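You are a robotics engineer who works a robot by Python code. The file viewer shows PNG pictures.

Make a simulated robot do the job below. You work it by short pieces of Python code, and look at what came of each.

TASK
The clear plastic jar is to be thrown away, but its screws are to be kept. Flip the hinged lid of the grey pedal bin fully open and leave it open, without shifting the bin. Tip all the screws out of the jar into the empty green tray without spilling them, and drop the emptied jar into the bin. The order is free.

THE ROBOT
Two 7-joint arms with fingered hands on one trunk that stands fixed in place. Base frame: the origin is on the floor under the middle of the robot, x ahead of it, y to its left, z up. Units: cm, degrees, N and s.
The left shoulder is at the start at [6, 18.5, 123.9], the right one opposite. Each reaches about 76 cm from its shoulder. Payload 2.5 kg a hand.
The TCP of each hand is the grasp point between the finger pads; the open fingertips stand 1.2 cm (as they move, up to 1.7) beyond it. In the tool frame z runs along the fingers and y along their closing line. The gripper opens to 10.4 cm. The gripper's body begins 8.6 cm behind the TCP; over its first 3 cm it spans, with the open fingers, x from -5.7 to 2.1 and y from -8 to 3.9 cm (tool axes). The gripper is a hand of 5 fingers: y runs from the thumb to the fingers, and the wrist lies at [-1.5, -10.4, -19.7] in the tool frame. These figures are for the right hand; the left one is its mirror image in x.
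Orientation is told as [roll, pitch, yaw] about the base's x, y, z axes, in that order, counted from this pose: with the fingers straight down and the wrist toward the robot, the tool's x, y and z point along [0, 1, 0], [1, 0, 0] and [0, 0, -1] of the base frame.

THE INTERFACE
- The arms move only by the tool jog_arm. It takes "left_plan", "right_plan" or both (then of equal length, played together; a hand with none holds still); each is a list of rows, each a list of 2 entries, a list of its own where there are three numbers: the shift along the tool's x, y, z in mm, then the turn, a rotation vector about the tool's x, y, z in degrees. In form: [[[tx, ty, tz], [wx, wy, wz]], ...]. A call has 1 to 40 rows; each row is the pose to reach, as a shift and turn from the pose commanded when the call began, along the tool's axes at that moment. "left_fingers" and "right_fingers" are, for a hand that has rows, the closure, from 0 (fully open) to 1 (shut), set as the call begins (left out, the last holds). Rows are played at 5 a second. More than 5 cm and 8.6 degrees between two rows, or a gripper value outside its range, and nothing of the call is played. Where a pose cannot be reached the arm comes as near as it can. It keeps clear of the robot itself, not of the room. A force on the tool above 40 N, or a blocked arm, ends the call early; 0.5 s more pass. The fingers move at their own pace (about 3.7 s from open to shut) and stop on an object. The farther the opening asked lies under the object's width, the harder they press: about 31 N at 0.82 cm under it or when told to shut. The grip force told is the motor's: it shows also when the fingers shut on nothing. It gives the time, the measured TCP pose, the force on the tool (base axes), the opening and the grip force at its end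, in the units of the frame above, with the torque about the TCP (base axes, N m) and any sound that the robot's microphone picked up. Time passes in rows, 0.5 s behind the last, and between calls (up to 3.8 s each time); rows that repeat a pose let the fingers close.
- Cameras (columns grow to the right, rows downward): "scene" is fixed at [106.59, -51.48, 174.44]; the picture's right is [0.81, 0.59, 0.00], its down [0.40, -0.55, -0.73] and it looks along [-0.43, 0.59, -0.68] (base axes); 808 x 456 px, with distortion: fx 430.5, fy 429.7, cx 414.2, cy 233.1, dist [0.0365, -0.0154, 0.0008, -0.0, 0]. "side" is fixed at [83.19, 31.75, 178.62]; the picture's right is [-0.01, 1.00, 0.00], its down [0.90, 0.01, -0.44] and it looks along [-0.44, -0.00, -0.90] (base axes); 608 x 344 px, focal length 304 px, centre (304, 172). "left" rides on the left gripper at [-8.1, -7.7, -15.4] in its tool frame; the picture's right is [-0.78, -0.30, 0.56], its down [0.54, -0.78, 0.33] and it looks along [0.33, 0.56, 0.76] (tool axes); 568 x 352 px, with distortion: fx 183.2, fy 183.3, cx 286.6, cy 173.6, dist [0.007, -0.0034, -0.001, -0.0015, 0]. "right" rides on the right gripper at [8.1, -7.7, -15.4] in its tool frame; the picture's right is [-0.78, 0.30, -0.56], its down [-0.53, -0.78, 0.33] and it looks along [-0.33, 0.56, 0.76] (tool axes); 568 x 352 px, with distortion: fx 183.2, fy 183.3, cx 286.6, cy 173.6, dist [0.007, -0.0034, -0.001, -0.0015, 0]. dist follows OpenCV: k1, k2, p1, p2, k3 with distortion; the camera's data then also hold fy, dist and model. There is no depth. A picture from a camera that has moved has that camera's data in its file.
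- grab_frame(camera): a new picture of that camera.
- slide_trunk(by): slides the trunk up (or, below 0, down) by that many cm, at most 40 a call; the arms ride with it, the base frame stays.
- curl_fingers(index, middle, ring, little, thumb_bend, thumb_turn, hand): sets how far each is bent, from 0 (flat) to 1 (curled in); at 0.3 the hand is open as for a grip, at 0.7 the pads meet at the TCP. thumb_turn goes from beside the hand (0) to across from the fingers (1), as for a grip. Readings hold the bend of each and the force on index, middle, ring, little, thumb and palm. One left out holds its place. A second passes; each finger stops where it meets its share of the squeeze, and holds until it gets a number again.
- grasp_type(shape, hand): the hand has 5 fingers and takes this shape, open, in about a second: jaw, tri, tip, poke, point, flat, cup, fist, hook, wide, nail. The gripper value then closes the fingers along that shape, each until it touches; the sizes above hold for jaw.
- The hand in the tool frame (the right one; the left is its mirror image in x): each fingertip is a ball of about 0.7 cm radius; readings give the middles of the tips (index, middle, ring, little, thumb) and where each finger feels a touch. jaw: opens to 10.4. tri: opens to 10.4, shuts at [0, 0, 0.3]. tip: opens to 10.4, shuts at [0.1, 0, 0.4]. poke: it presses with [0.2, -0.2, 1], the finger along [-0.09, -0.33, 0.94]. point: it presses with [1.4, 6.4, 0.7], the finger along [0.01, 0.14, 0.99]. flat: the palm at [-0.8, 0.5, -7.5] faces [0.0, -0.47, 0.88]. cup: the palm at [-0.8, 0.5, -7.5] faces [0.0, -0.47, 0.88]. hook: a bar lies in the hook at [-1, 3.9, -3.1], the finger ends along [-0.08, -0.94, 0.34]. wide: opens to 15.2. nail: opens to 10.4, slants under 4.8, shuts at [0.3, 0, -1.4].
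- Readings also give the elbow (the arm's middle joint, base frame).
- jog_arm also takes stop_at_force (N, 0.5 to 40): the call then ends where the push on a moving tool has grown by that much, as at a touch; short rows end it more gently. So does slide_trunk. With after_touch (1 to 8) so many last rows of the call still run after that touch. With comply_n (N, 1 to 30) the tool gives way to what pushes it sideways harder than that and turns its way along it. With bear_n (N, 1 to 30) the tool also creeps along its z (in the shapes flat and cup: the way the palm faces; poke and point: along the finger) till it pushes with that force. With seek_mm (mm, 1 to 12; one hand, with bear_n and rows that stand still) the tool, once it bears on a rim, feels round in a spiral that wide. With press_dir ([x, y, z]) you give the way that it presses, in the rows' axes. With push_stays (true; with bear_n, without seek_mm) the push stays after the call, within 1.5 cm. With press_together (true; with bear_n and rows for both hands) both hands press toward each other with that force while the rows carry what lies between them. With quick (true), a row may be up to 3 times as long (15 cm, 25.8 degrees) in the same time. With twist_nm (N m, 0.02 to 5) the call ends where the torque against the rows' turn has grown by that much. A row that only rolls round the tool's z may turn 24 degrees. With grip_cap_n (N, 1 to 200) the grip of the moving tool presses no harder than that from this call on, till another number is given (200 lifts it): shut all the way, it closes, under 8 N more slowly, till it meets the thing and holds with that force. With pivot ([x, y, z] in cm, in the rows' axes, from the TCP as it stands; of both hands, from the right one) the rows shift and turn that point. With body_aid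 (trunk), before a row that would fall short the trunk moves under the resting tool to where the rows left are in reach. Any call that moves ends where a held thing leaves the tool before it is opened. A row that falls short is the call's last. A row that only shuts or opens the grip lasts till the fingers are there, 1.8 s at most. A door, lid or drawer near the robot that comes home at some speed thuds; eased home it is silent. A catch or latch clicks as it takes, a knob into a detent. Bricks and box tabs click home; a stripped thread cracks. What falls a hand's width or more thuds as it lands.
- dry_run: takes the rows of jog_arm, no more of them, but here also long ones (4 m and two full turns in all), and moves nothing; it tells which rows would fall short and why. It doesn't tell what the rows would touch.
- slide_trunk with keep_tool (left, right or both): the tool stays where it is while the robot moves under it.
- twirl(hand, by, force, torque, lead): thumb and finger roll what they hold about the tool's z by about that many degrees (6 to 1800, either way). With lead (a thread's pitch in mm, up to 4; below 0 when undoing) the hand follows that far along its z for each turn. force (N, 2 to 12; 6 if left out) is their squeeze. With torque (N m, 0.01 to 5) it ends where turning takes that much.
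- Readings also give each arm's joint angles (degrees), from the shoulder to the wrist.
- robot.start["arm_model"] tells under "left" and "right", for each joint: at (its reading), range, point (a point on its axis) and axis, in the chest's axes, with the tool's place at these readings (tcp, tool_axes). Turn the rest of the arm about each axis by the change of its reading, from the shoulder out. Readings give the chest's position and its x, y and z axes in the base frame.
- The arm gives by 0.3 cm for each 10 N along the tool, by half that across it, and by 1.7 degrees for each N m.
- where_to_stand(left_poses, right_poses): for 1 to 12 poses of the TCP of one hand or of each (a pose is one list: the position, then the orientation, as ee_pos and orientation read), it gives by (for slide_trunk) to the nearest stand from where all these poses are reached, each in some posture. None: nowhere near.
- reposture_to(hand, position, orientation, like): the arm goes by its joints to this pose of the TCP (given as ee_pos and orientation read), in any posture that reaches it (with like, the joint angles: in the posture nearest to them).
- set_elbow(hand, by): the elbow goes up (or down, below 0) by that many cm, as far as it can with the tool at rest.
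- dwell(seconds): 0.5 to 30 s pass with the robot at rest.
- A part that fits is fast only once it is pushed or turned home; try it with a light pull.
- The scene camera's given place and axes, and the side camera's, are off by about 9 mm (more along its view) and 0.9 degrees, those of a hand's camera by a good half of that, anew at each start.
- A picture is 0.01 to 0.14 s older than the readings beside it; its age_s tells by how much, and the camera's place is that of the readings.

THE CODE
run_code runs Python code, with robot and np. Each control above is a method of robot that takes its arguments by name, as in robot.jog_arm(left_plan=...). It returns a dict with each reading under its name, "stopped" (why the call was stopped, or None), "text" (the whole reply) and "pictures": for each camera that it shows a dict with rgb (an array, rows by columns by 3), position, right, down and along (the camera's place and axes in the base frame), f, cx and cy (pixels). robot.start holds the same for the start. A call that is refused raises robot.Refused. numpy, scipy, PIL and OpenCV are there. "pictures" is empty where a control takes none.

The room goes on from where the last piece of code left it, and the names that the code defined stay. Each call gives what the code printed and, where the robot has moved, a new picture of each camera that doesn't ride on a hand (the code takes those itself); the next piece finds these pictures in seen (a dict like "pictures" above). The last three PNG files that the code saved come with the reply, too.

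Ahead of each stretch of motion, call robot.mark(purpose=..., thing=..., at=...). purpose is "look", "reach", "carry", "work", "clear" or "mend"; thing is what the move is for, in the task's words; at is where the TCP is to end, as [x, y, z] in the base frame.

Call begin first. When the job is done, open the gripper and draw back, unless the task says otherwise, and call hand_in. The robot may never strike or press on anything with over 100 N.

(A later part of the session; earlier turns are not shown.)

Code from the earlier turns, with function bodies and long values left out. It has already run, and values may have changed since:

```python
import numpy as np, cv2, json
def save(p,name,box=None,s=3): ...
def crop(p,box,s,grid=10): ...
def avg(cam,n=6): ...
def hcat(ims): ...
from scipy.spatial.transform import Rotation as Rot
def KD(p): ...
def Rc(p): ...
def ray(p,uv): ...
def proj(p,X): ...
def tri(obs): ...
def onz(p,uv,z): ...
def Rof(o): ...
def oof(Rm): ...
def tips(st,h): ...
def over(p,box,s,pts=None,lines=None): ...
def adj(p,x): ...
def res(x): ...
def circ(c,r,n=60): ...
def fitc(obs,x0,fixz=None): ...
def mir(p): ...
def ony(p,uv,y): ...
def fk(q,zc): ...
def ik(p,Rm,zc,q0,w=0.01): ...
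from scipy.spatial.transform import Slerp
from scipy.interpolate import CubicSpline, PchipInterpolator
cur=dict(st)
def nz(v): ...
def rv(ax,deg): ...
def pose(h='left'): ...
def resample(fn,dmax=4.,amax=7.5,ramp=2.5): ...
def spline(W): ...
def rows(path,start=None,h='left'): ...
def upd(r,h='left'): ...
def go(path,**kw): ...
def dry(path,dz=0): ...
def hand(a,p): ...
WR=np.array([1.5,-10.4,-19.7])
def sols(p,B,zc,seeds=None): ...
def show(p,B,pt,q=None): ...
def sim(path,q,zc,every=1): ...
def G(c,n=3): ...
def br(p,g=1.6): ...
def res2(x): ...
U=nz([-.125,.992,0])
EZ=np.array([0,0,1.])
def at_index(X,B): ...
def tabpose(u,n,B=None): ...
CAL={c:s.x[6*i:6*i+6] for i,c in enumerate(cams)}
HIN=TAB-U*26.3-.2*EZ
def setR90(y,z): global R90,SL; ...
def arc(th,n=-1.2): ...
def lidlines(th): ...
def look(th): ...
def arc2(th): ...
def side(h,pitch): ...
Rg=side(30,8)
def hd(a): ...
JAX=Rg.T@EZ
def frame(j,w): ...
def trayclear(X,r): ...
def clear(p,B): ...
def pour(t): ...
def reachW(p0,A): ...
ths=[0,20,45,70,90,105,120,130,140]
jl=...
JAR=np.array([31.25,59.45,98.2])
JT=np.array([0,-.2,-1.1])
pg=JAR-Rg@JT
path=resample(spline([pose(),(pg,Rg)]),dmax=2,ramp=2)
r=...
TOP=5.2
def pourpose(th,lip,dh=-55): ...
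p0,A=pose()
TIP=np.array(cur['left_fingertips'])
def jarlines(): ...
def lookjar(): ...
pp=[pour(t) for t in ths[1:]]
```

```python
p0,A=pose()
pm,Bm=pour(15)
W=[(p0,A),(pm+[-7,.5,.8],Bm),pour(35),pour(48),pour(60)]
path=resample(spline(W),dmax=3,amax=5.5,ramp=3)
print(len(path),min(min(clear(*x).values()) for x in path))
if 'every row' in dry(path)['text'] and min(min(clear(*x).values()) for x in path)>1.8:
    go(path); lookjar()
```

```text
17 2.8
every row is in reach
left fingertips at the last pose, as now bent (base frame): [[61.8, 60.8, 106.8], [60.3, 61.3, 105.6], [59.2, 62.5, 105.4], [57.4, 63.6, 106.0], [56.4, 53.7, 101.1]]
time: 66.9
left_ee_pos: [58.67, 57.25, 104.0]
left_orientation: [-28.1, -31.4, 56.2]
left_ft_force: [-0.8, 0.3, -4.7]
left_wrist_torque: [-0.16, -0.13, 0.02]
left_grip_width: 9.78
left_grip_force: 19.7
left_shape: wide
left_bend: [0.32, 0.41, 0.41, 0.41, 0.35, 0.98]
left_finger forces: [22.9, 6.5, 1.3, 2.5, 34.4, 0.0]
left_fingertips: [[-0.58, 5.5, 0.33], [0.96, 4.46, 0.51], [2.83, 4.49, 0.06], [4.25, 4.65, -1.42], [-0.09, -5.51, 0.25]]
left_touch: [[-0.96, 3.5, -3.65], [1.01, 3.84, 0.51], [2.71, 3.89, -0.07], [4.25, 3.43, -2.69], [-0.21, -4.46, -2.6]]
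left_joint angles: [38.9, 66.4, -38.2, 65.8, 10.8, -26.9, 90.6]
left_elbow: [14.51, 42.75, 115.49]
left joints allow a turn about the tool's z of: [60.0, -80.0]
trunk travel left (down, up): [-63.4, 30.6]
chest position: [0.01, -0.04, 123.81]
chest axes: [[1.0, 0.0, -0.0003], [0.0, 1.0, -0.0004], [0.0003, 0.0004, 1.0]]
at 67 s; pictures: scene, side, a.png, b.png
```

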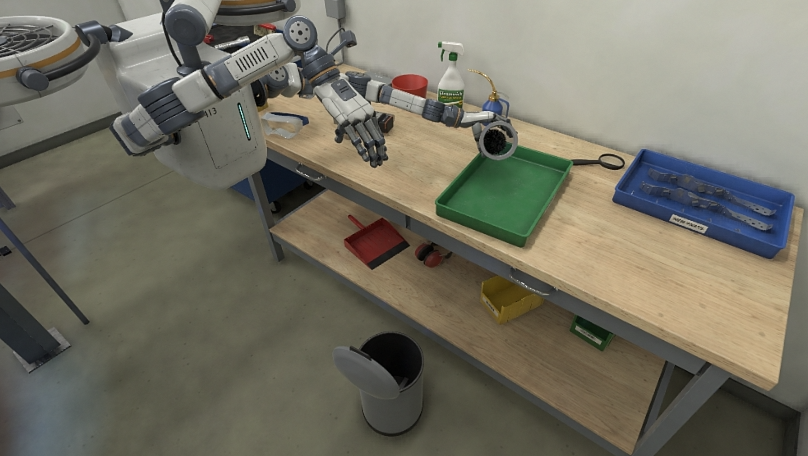

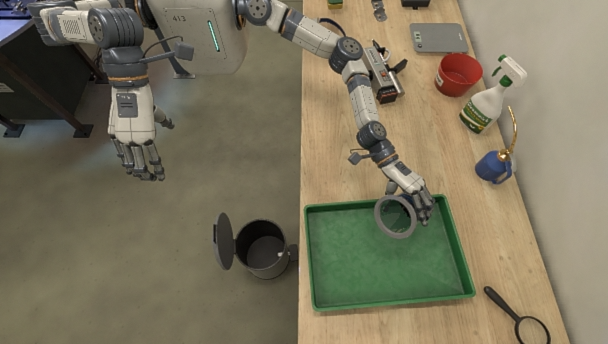

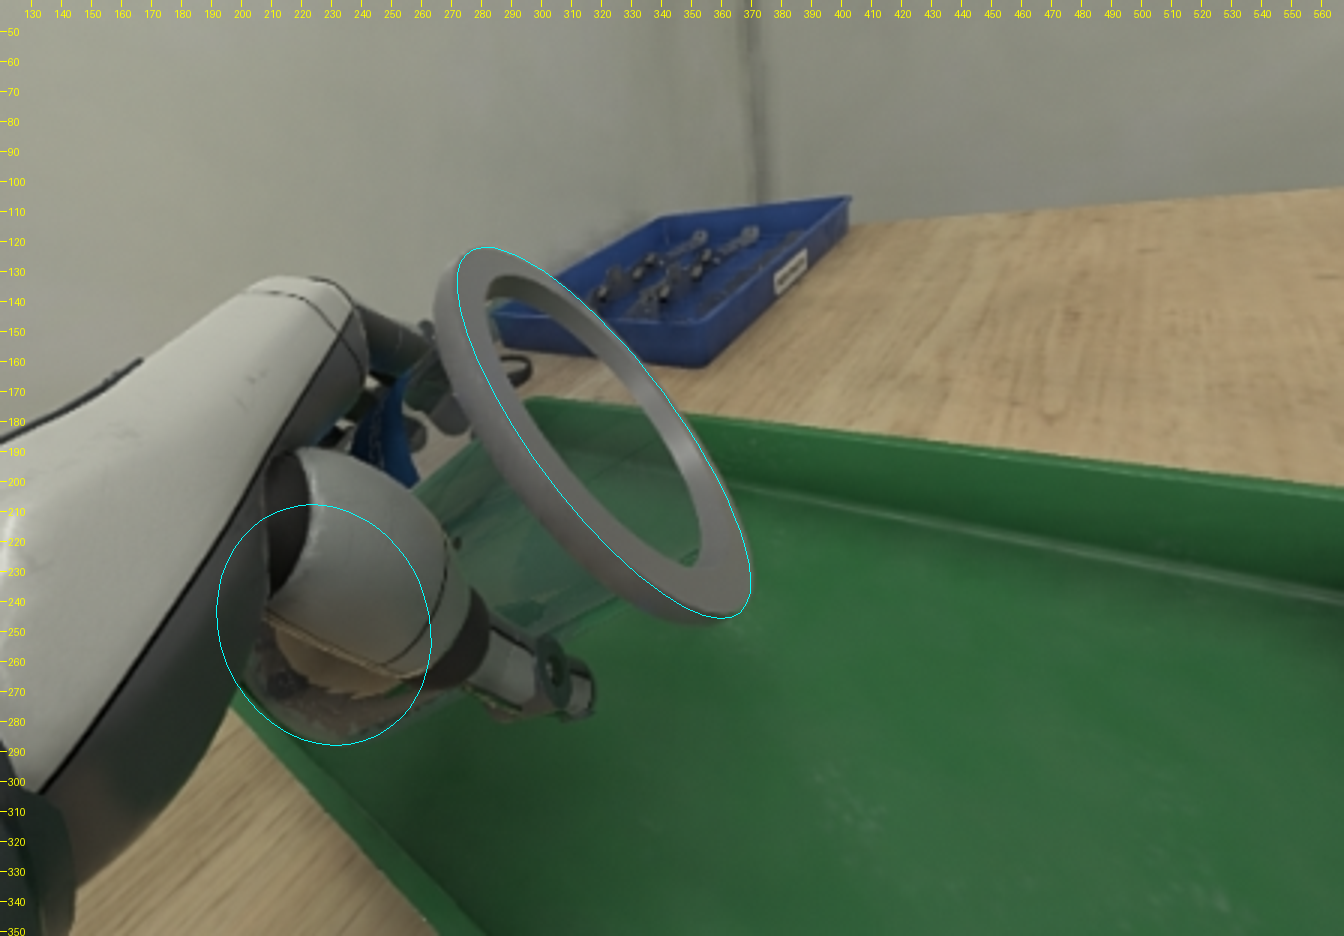

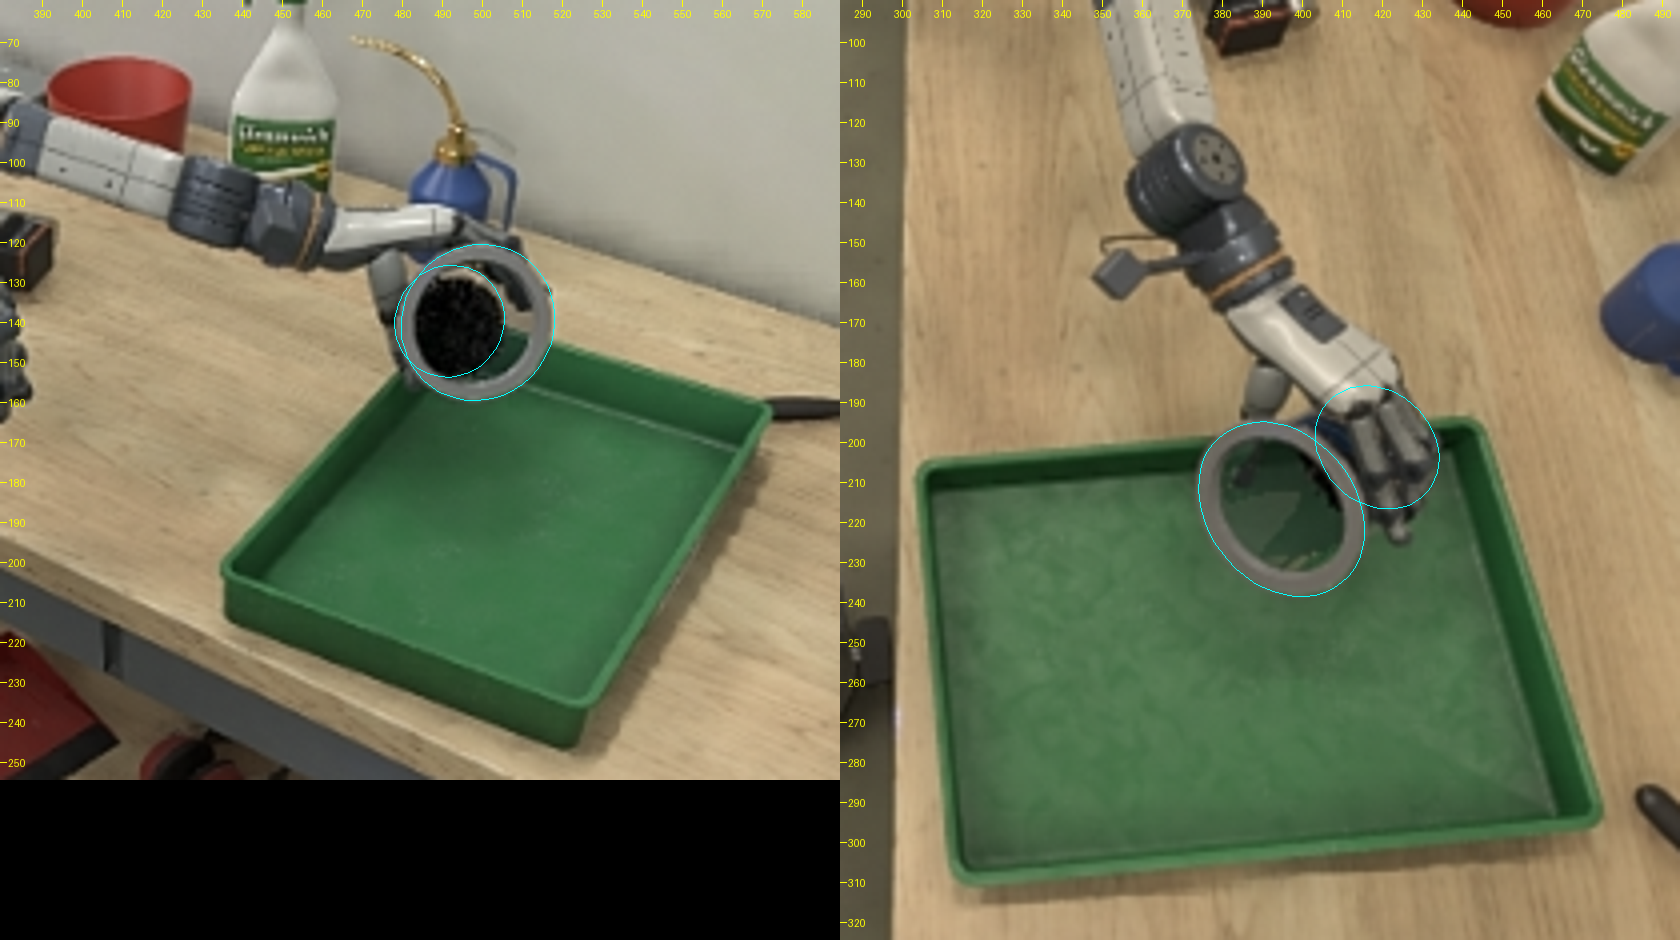

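```python
lipz=PchipInterpolator([0,45,70,90,105,120,130,145],[112,105.5,100.2,96.0,94.2,94.0,94.8,97.5])
robot.mark(purpose='work',thing='screws from the jar into the green tray',at=pour(130)[0].round(1).tolist())
tt=list(np.linspace(62,80,7))+list(np.linspace(82,105,14))
path=[pour(t) for t in tt]
print(min(min(clear(*x).values()) for x in path))
r=robot.jog_arm(left_plan=rows(path,pour(60))); upd(r); lookjar()
```

```text
2.6
time: 71.9
left_ee_pos: [60.42, 54.64, 100.3]
left_orientation: [26.0, -31.6, 25.5]
left_ft_force: [-0.1, 0.4, -3.1]
left_wrist_torque: [-0.12, -0.09, 0.0]
left_grip_width: 9.79
left_grip_force: 19.8
left_shape: wide
left_bend: [0.32, 0.42, 0.42, 0.44, 0.36, 0.98]
left_finger forces: [21.9, 6.3, 1.6, 0.0, 31.3, 0.0]
left_fingertips: [[-0.58, 5.5, 0.33], [1.11, 4.32, 0.43], [2.7, 4.41, 0.03], [4.36, 4.49, -1.35], [-0.06, -5.51, 0.3]]
left_touch: [[-0.89, 3.46, -3.4], [1.16, 3.89, 0.4], [2.76, 3.91, -0.01], -, [-0.14, -4.51, -2.57]]
left_joint angles: [53.8, 52.5, -55.1, 59.3, -3.4, -48.3, 60.6]
left_elbow: [21.0, 39.27, 114.13]
left joints allow a turn about the tool's z of: [40.0, -50.0]
trunk travel left (down, up): [-63.4, 30.6]
chest position: [0.03, -0.04, 123.81]
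chest axes: [[1.0, 0.0, -0.0005], [0.0, 1.0, -0.0004], [0.0005, 0.0004, 1.0]]
at 73 s; pictures: scene, side, a.png, b.png
```

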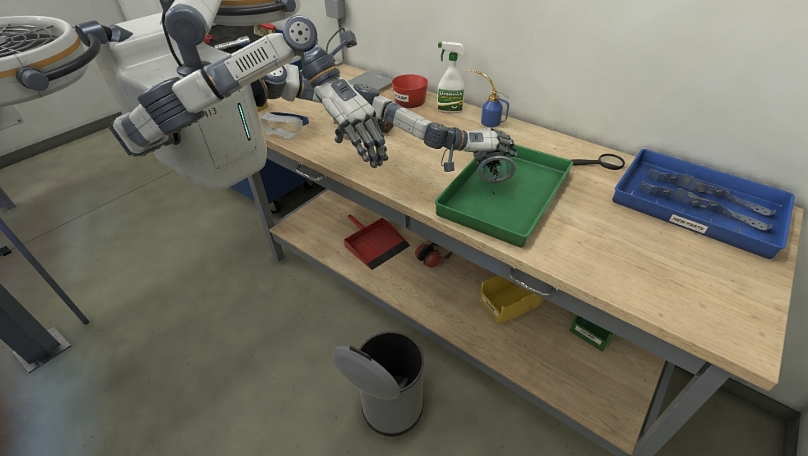

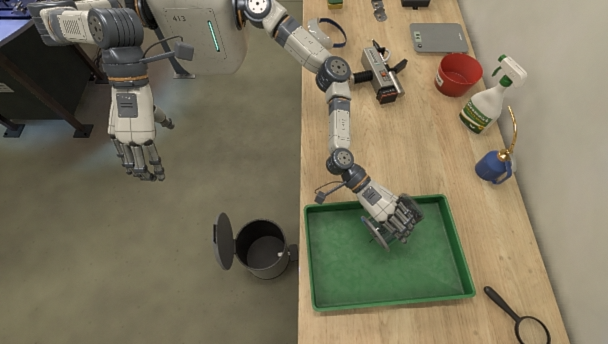

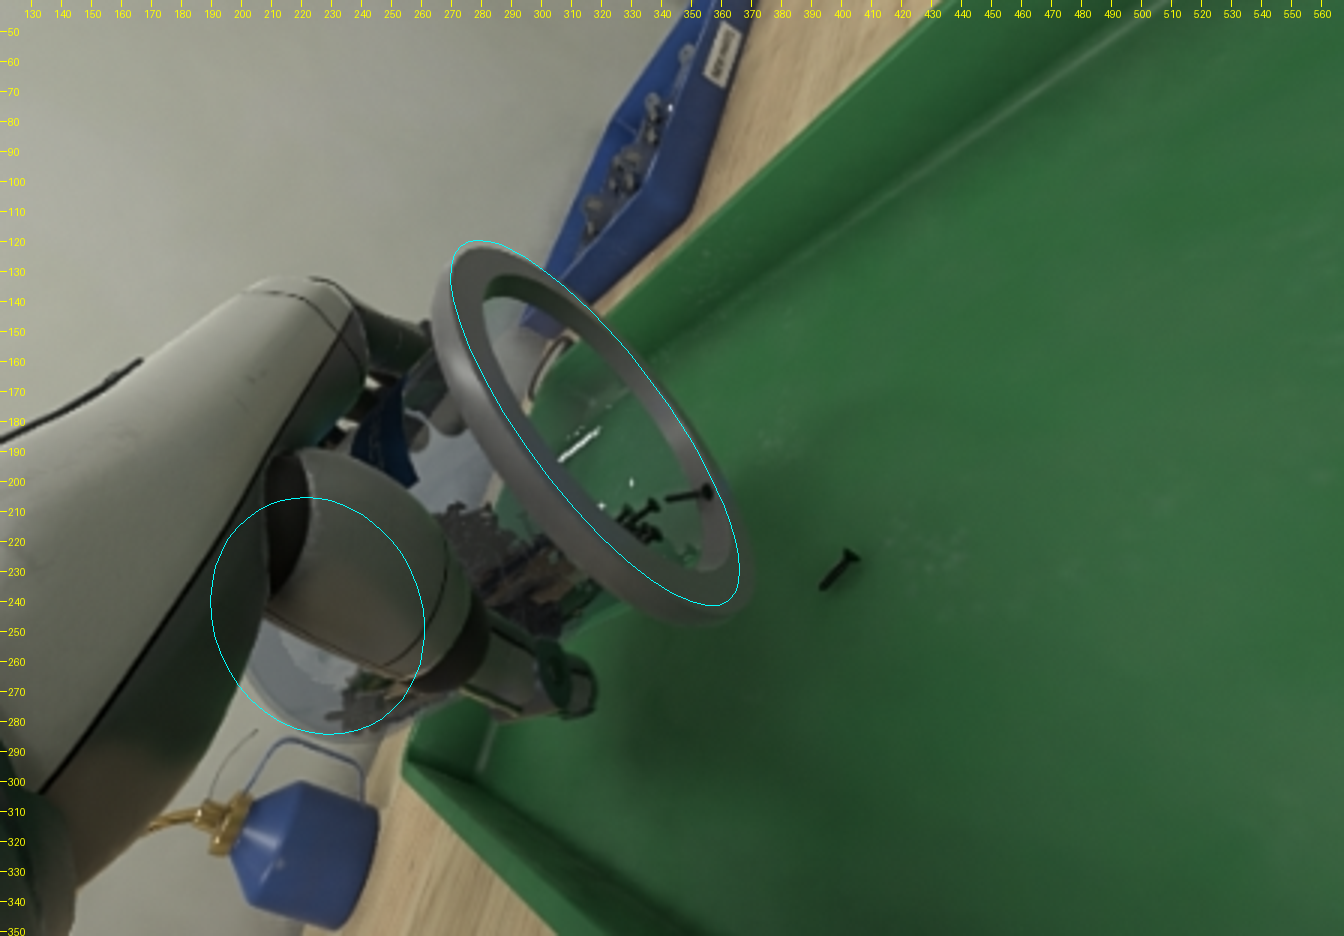

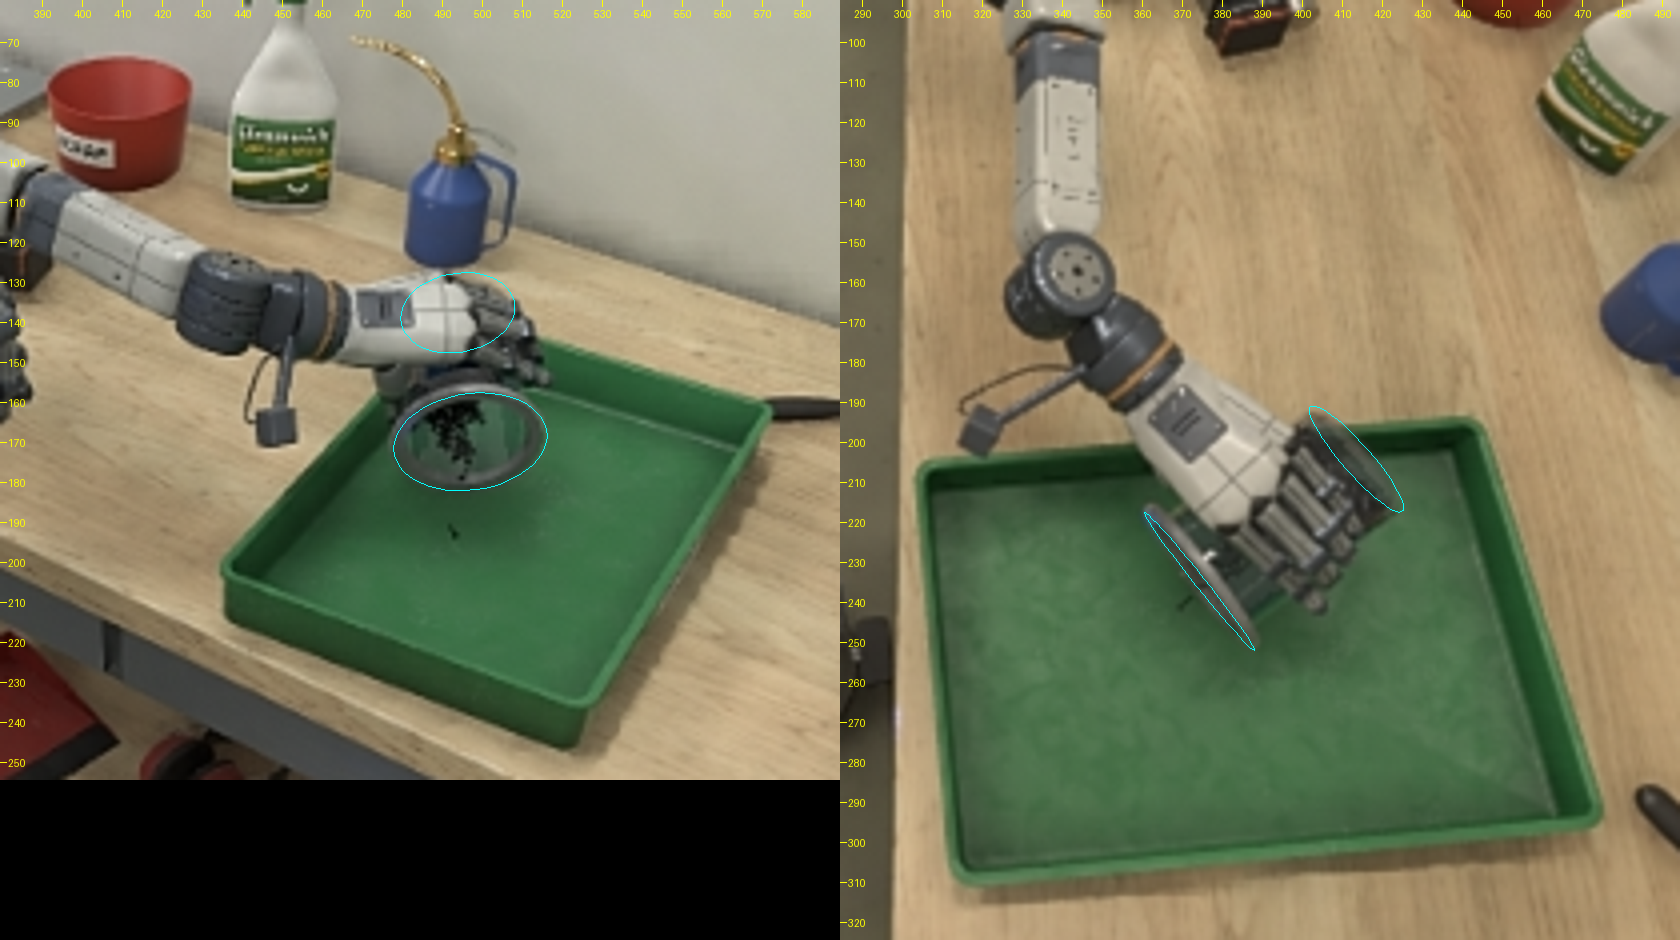

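```python
tt=list(np.linspace(106,122,17))+list(np.linspace(123.5,130,5))
path=[pour(t) for t in tt]
print(min(min(clear(*x).values()) for x in path))
r=robot.jog_arm(left_plan=rows(path,pour(105))); upd(r); lookjar()
```

```text
3.1
time: 77.5
left_ee_pos: [62.14, 52.47, 102.08]
left_orientation: [53.7, -26.0, 11.0]
left_ft_force: [-1.0, 0.1, -0.8]
left_wrist_torque: [-0.03, -0.04, 0.0]
left_grip_width: 9.78
left_grip_force: 19.5
left_shape: wide
left_bend: [0.32, 0.42, 0.41, 0.43, 0.36, 0.98]
left_finger forces: [24.7, 6.5, 1.0, 0.2, 33.2, 0.1]
left_fingertips: [[-0.58, 5.5, 0.33], [1.04, 4.38, 0.44], [2.79, 4.46, 0.05], [4.26, 4.55, -1.37], [0.02, -5.57, 0.27]]
left_touch: [[-0.95, 3.46, -3.52], [1.11, 3.87, 0.45], [2.76, 3.92, -0.01], [4.17, 3.94, -1.26], [-0.28, -4.53, -2.61]]
left_joint angles: [59.5, 42.7, -62.8, 52.3, -15.6, -56.8, 47.7]
left_elbow: [24.47, 35.54, 113.87]
left joints allow a turn about the tool's z of: [70.0, -30.0]
trunk travel left (down, up): [-63.4, 30.6]
chest position: [-0.01, -0.08, 123.81]
chest axes: [[1.0, 0.0, -0.0002], [0.0, 1.0, 0.0], [0.0002, 0.0, 1.0]]
at 78 s; pictures: scene, side, a.png, b.png
```

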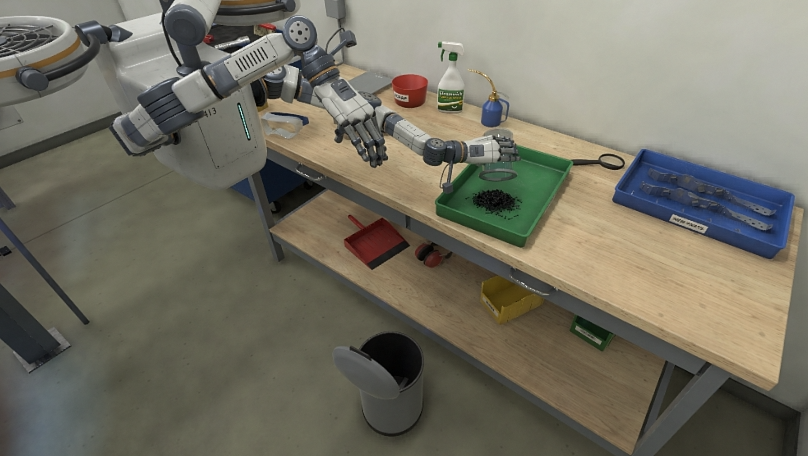

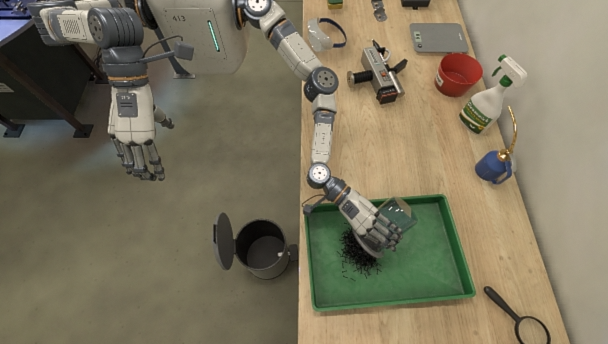

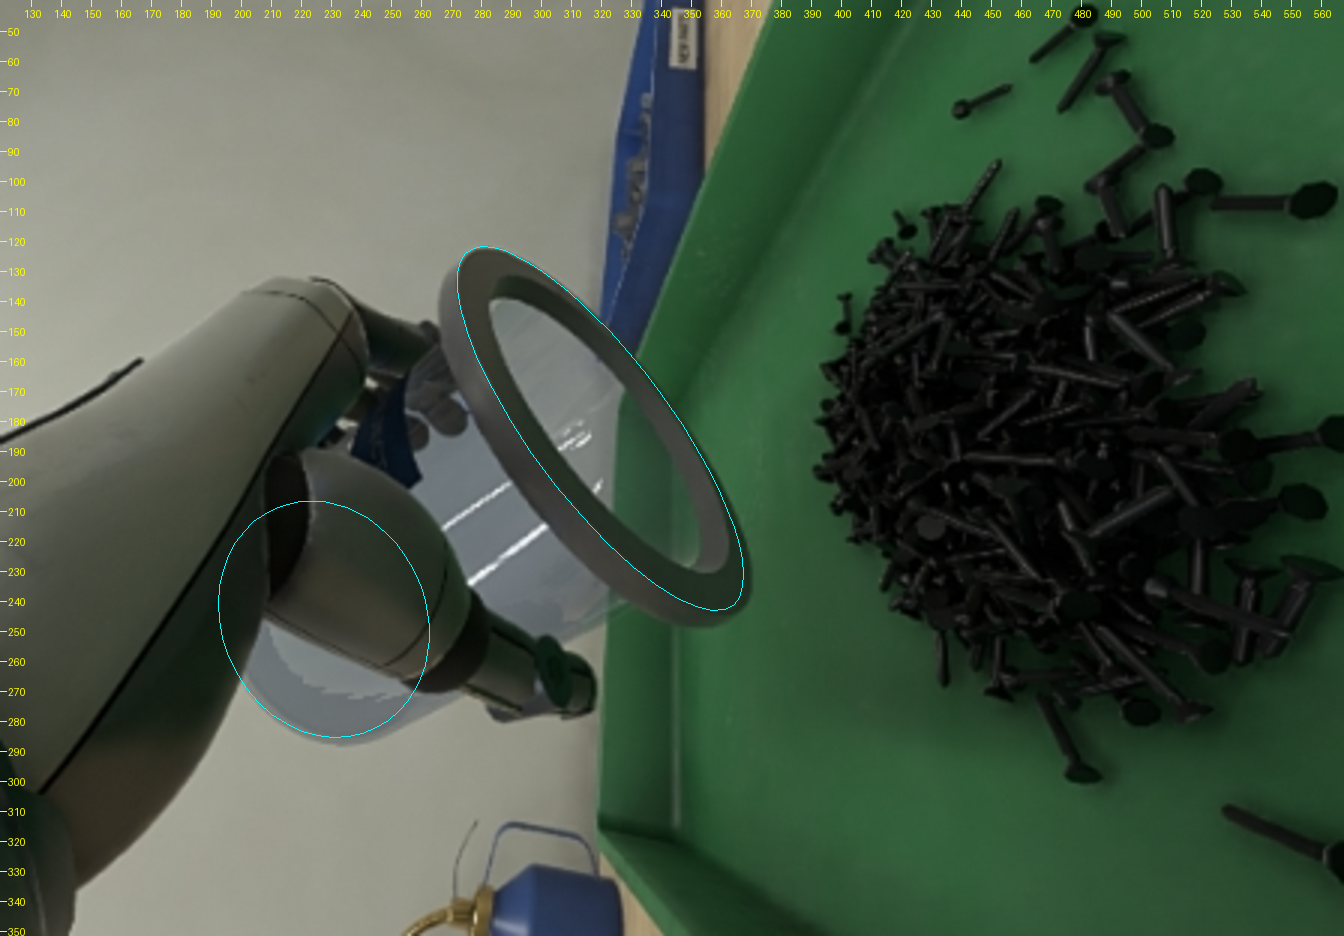

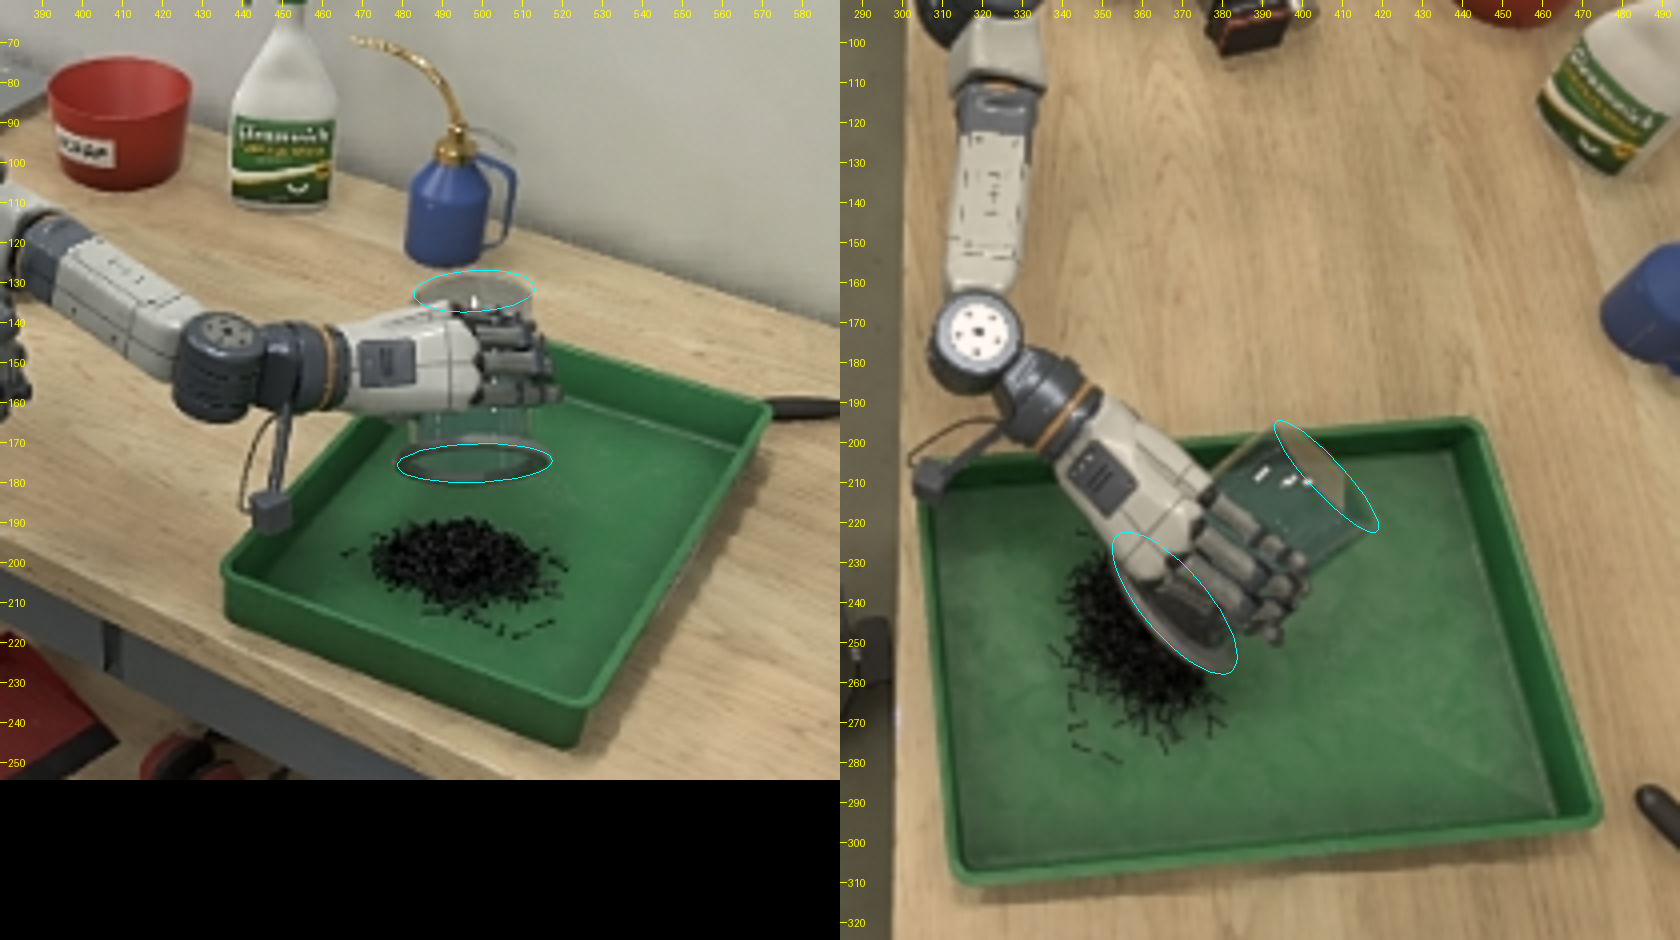

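```python
hcat([crop(br(avg('scene',5),1.3),(465,120,535,195),10),crop(br(avg('side',5),1.3),(345,190,425,265),10)]).save('a.png')
Rd=side(-30,48); BINC=np.array([50.68,10.18,0])
pdrop=BINC+hd(-30)*.6+.4*U+EZ*40.5-Rd@JT; print(pdrop)
p0,A=pour(130); sl=Slerp([0,1],Rot.from_matrix([A,Rd]))
W=[(p0,A),([61,50,106.5],sl(.2).as_matrix()),([56,32,107],sl(.6).as_matrix()),([52.5,16,100],sl(.9).as_matrix()),(pdrop+[0,.5,45],Rd),(pdrop+[0,0,30],Rd)]
path=resample(spline(W),dmax=4,amax=7,ramp=3); print(len(path))
sim(path,np.array(cur['left_joint angles']),123.9,2); d=dry(path)
def bodypts(p,B):
    Fm=frame(JAX,WR);t=np.linspace(0,6.28,24)
    J=np.vstack([JT+h*JAX+r*(np.outer(np.cos(t),Fm[:,1])+np.outer(np.sin(t),Fm[:,2])) for h,r in[(TOP,5.6),(-8,4.4)]]+[TIP])
    return p+J@B.T
print([round(float(np.hypot(np.maximum(29.8-X[:,1],0),np.maximum(X[:,2]-95,0)).min()),1) for X in (bodypts(*x) for x in path)])
X=bodypts(pdrop,Rd); print(np.linalg.norm(X[:,:2]-BINC[:2],axis=1).max(),X[:,2].min(),((X-HIN)@U).min())
```

```text
[51.88703998 10.08204496 39.68254069]
23
[ 62.  52. 103.] el [ 24.  36. 114.] wr [ 50.  35. 110.] cam [ 57.  34. 102.] little [ 64.  54. 109.] thumb [ 57.  51. 100.] [ 59.  44. -62.  55. -13. -58.  47.]
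[ 61.  51. 106.] el [ 23.  38. 116.] wr [ 49.  35. 115.] cam [ 57.  32. 108.] little [ 63.  54. 111.] thumb [ 57.  49. 103.] [ 61.  48. -56.  65.  -3. -63.  45.]
[ 60.  47. 107.] el [ 22.  38. 116.] wr [ 48.  33. 118.] cam [ 56.  30. 113.] little [ 61.  52. 112.] thumb [ 56.  45. 104.] [ 59.  51. -51.  76.   5. -71.  51.]
[ 58.  40. 107.] el [ 22.  39. 115.] wr [ 45.  28. 120.] cam [ 54.  24. 116.] little [ 58.  46. 111.] thumb [ 55.  38. 104.] [ 55.  51. -46.  90.   9. -82.  62.]
[ 56.  33. 107.] el [ 22.  38. 113.] wr [ 42.  24. 121.] cam [ 52.  19. 119.] little [ 56.  39. 110.] thumb [ 53.  30. 105.] [ 52.  48. -42. 102.  11. -92.  74.]
[ 55.  26. 106.] el [ 22.  36. 111.] wr [ 39.  19. 121.] cam [ 50.  15. 120.] little [ 54.  32. 107.] thumb [ 52.  22. 104.] [ 47.  42. -41. 110.   9. -99.  88.]
[ 53.  19. 102.] el [ 22.  33. 107.] wr [ 37.  14. 117.] cam [ 47.  10. 118.] little [ 52.  25. 103.] thumb [ 50.  15. 101.] [  40.   35.  -43.  115.    3. -100.  102.]
[52. 14. 97.] el [ 20.  31. 104.] wr [ 35.  11. 111.] cam [ 45.   8. 113.] little [51. 20. 96.] thumb [50. 10. 96.] [ 31.  30. -47. 112.  -7. -92. 115.]
[52. 11. 89.] el [ 18.  29. 102.] wr [ 35.   9. 103.] cam [ 45.   6. 106.] little [51. 18. 88.] thumb [49.  7. 89.] [ 25.  25. -51. 102. -16. -80. 126.]
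[52. 10. 82.] el [ 16.  27. 100.] wr [34.  9. 95.] cam [44.  6. 98.] little [51. 17. 80.] thumb [49.  6. 81.] [ 21.  21. -55.  86. -24. -66. 138.]
[52. 10. 74.] el [17. 23. 99.] wr [34.  8. 87.] cam [44.  6. 91.] little [51. 16. 72.] thumb [49.  6. 73.] [ 21.  14. -58.  63. -34. -53. 151.]
[52. 10. 70.] el [ 18.  20. 100.] wr [34.  8. 83.] cam [44.  6. 87.] little [51. 16. 68.] thumb [49.  6. 69.] [ 24.   7. -60.  45. -41. -46. 162.]
every row is in reach
left fingertips at the last pose, as now bent (base frame): [[55.1, 14.3, 69.8], [53.5, 14.0, 68.7], [52.2, 14.8, 67.8], [50.4, 15.9, 67.9], [49.2, 5.0, 69.5]]
[0.6, 2.1, 4.2, 5.3, 5.9, 6.5, 7.2, 7.6, 6.9, 6.0, 4.5, 3.9, 4.8, 6.4, 8.4, 10.1, 11.3, 12.2, 12.5, 12.6, 12.7, 12.8, 12.8]
8.169792789507508 31.551164801205488 4.78990733603021
at 78 s; pictures: scene, side, a.png
```

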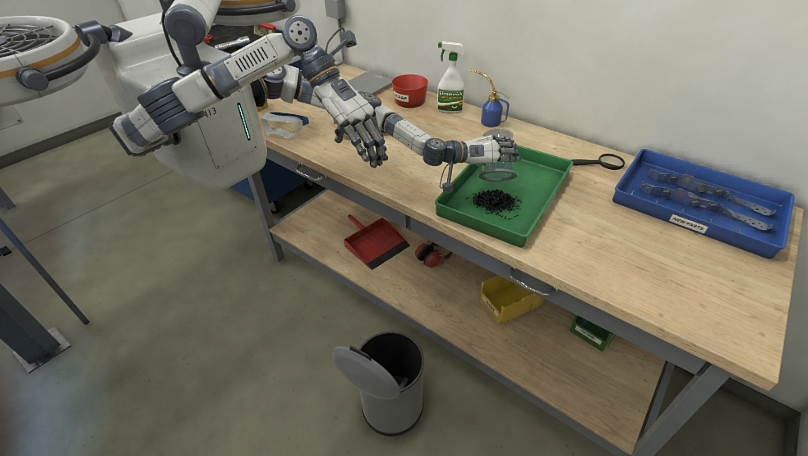

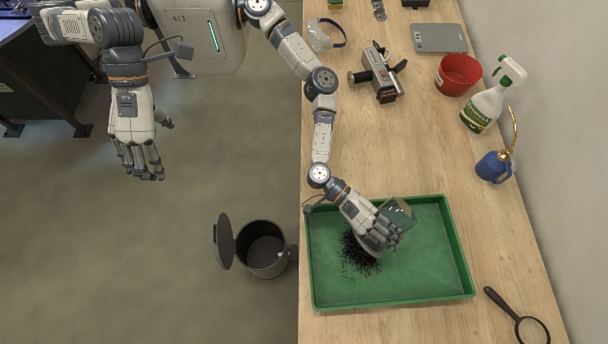

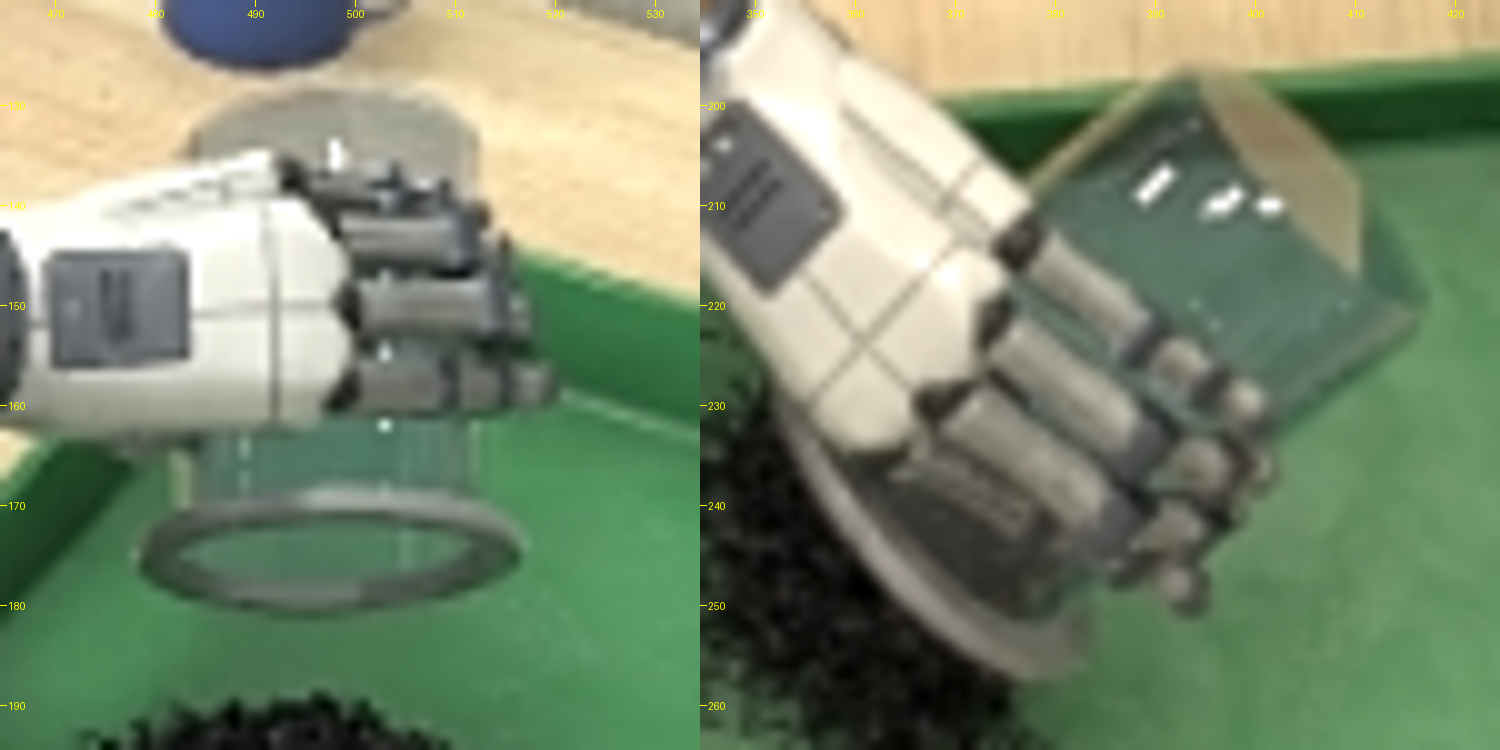

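```python
robot.mark(purpose='carry',thing='emptied jar to the bin',at=pdrop.round(1).tolist())
r=robot.jog_arm(left_plan=rows(path,pour(130))); upd(r)
s5,d5=G('scene',5),G('side',5)
hcat([over(br(s5),(320,230,450,445),4,None,jarlines()),crop(d5,(200,0,500,330),3,20)]).save('a.png')
u,v=proj(s5,pose()[0])[0].astype(int)
hcat([crop(br(s5),(u-30,v-35,u+35,v+30),10),over(br(G('left')),(180,100,420,330),3,None,jarlines())]).save('b.png')
```

```text
time: 82.5
left_ee_pos: [51.93, 10.08, 69.82]
left_orientation: [-41.8, 0.1, 59.9]
left_ft_force: [0.2, 0.5, -0.9]
left_wrist_torque: [0.03, 0.01, -0.01]
left_grip_width: 9.78
left_grip_force: 19.9
left_shape: wide
left_bend: [0.32, 0.42, 0.41, 0.43, 0.36, 0.98]
left_finger forces: [24.2, 6.6, 0.9, 0.3, 32.8, 0.0]
left_fingertips: [[-0.58, 5.5, 0.33], [1.04, 4.38, 0.44], [2.79, 4.46, 0.05], [4.26, 4.55, -1.37], [0.02, -5.57, 0.27]]
left_touch: [[-0.85, 3.5, -3.52], [1.11, 3.93, 0.39], [2.86, 3.9, -0.02], [4.23, 3.98, -1.16], [-0.23, -4.55, -2.58]]
left_joint angles: [23.9, 7.5, -60.1, 45.4, -40.1, -46.0, 161.6]
left_elbow: [18.09, 20.41, 99.6]
left joints allow a turn about the tool's z of: [30.0, -100.0]
trunk travel left (down, up): [-63.4, 30.6]
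chest position: [-0.01, -0.08, 123.84]
chest axes: [[1.0, 0.0, -0.0001], [0.0, 1.0, 0.0], [0.0001, 0.0, 1.0]]
at 82 s; pictures: scene, side, a.png, b.png
```

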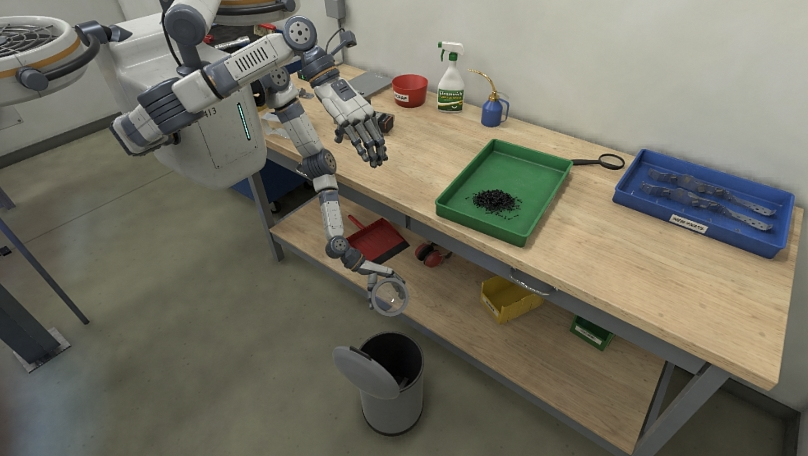

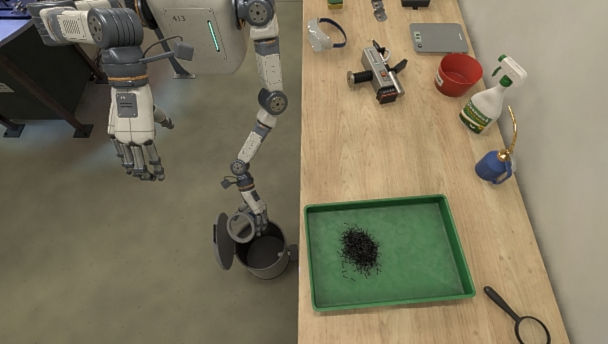

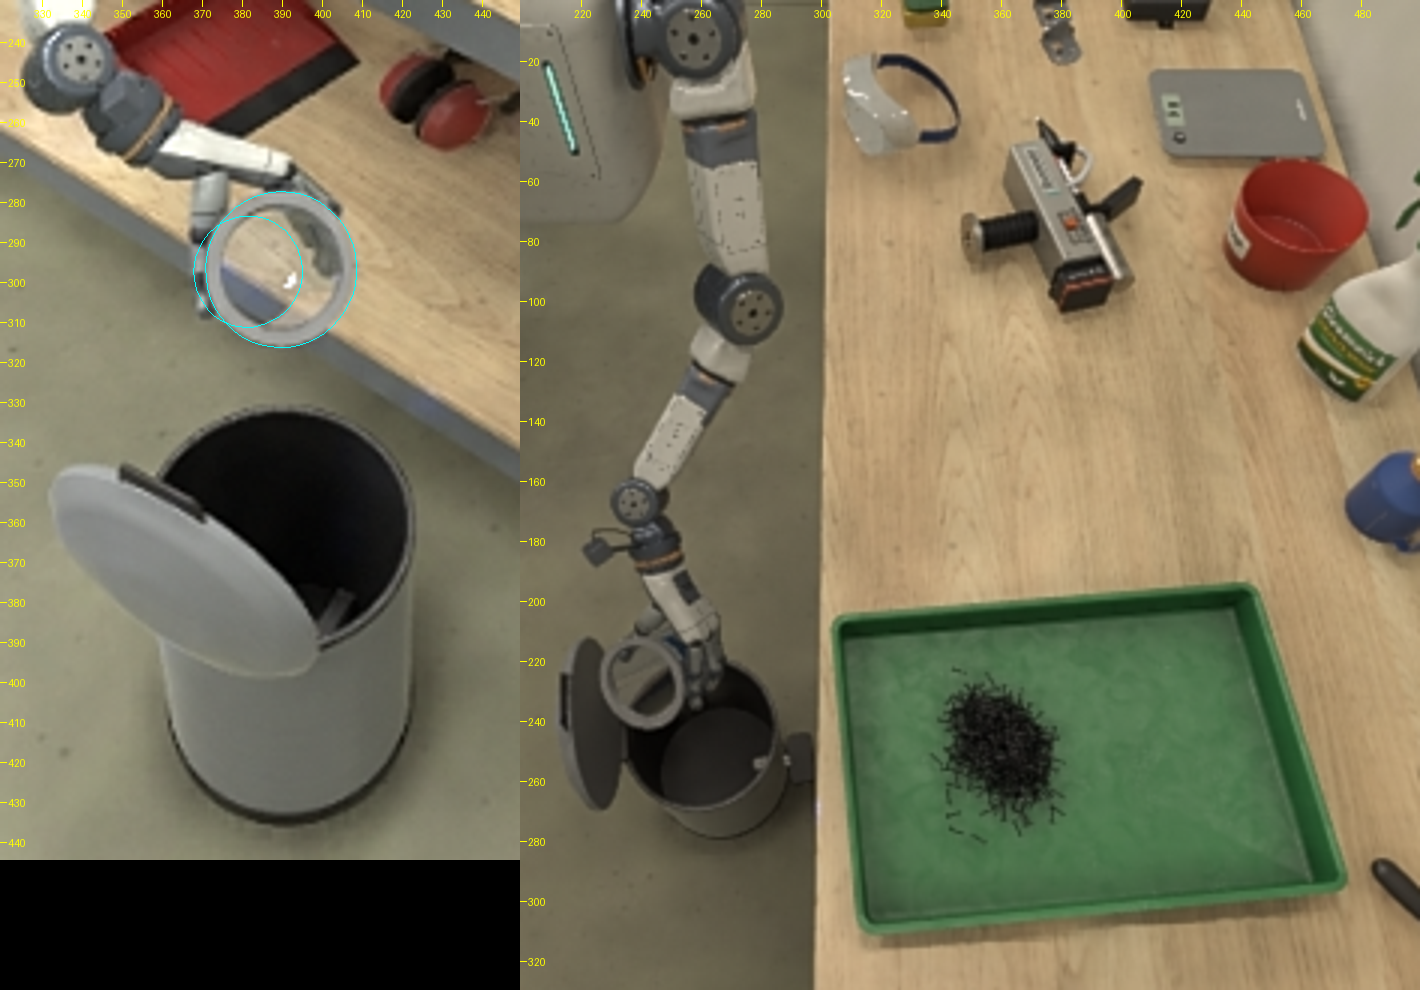

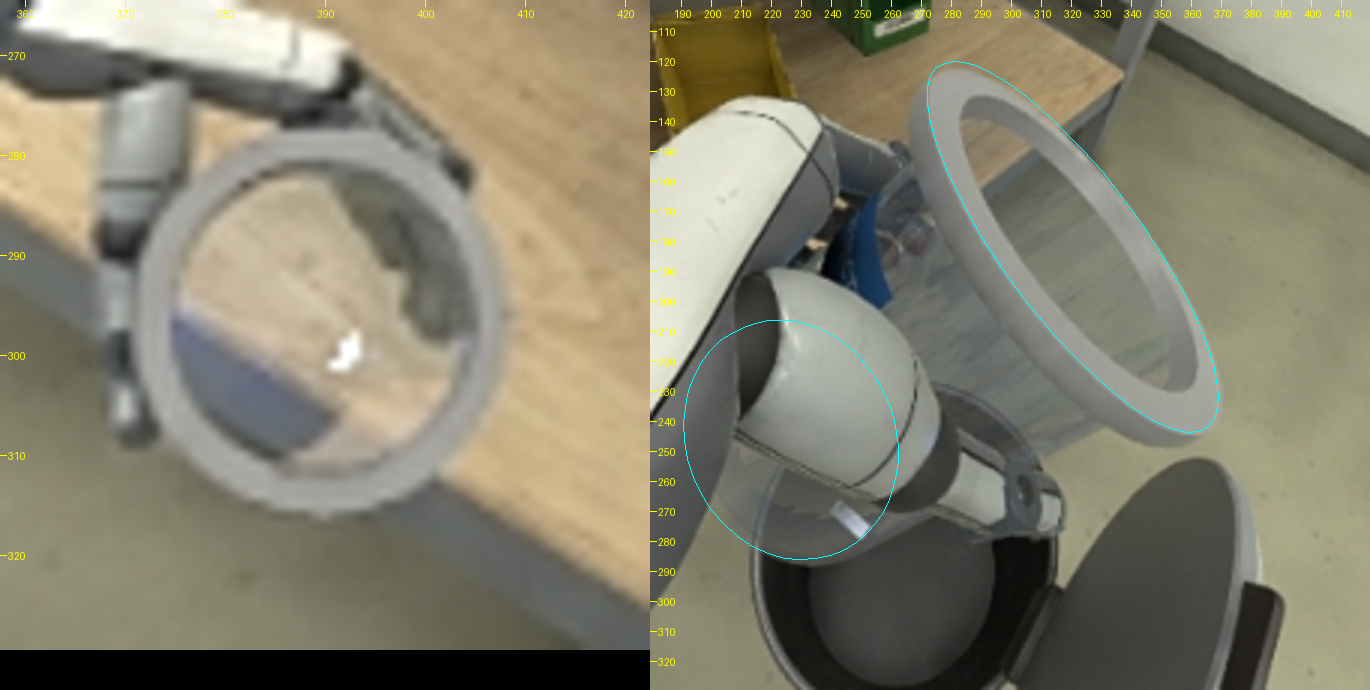

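```python
r=robot.slide_trunk(by=-30); upd(r); look(96)
```

```text
time: 86.7
left_ee_pos: [51.99, 10.06, 39.76]
left_orientation: [-42.0, 0.1, 60.1]
left_ft_force: [0.0, 0.8, -1.0]
left_wrist_torque: [0.0, 0.0, 0.0]
left_grip_width: 9.78
left_grip_force: 20.1
left_shape: wide
left_bend: [0.32, 0.42, 0.41, 0.43, 0.36, 0.98]
left_finger forces: [24.2, 6.6, 1.1, 0.5, 32.8, 0.0]
left_fingertips: [[-0.58, 5.5, 0.33], [1.04, 4.38, 0.44], [2.79, 4.46, 0.05], [4.26, 4.55, -1.37], [0.02, -5.57, 0.27]]
left_touch: [[-0.92, 3.52, -3.46], [1.07, 3.83, 0.38], [2.79, 3.9, 0.0], [4.22, 4.04, -1.23], [-0.2, -4.53, -2.56]]
left_joint angles: [24.1, 7.7, -60.5, 45.7, -39.5, -46.4, 161.5]
left_elbow: [17.65, 20.25, 69.62]
trunk travel left (down, up): [-33.4, 60.6]
chest position: [0.11, -0.02, 93.99]
chest axes: [[1.0, 0.0, -0.0001], [0.0, 1.0, 0.0], [0.0001, 0.0, 1.0]]
at 87 s; pictures: scene, side, a.png, b.png
```

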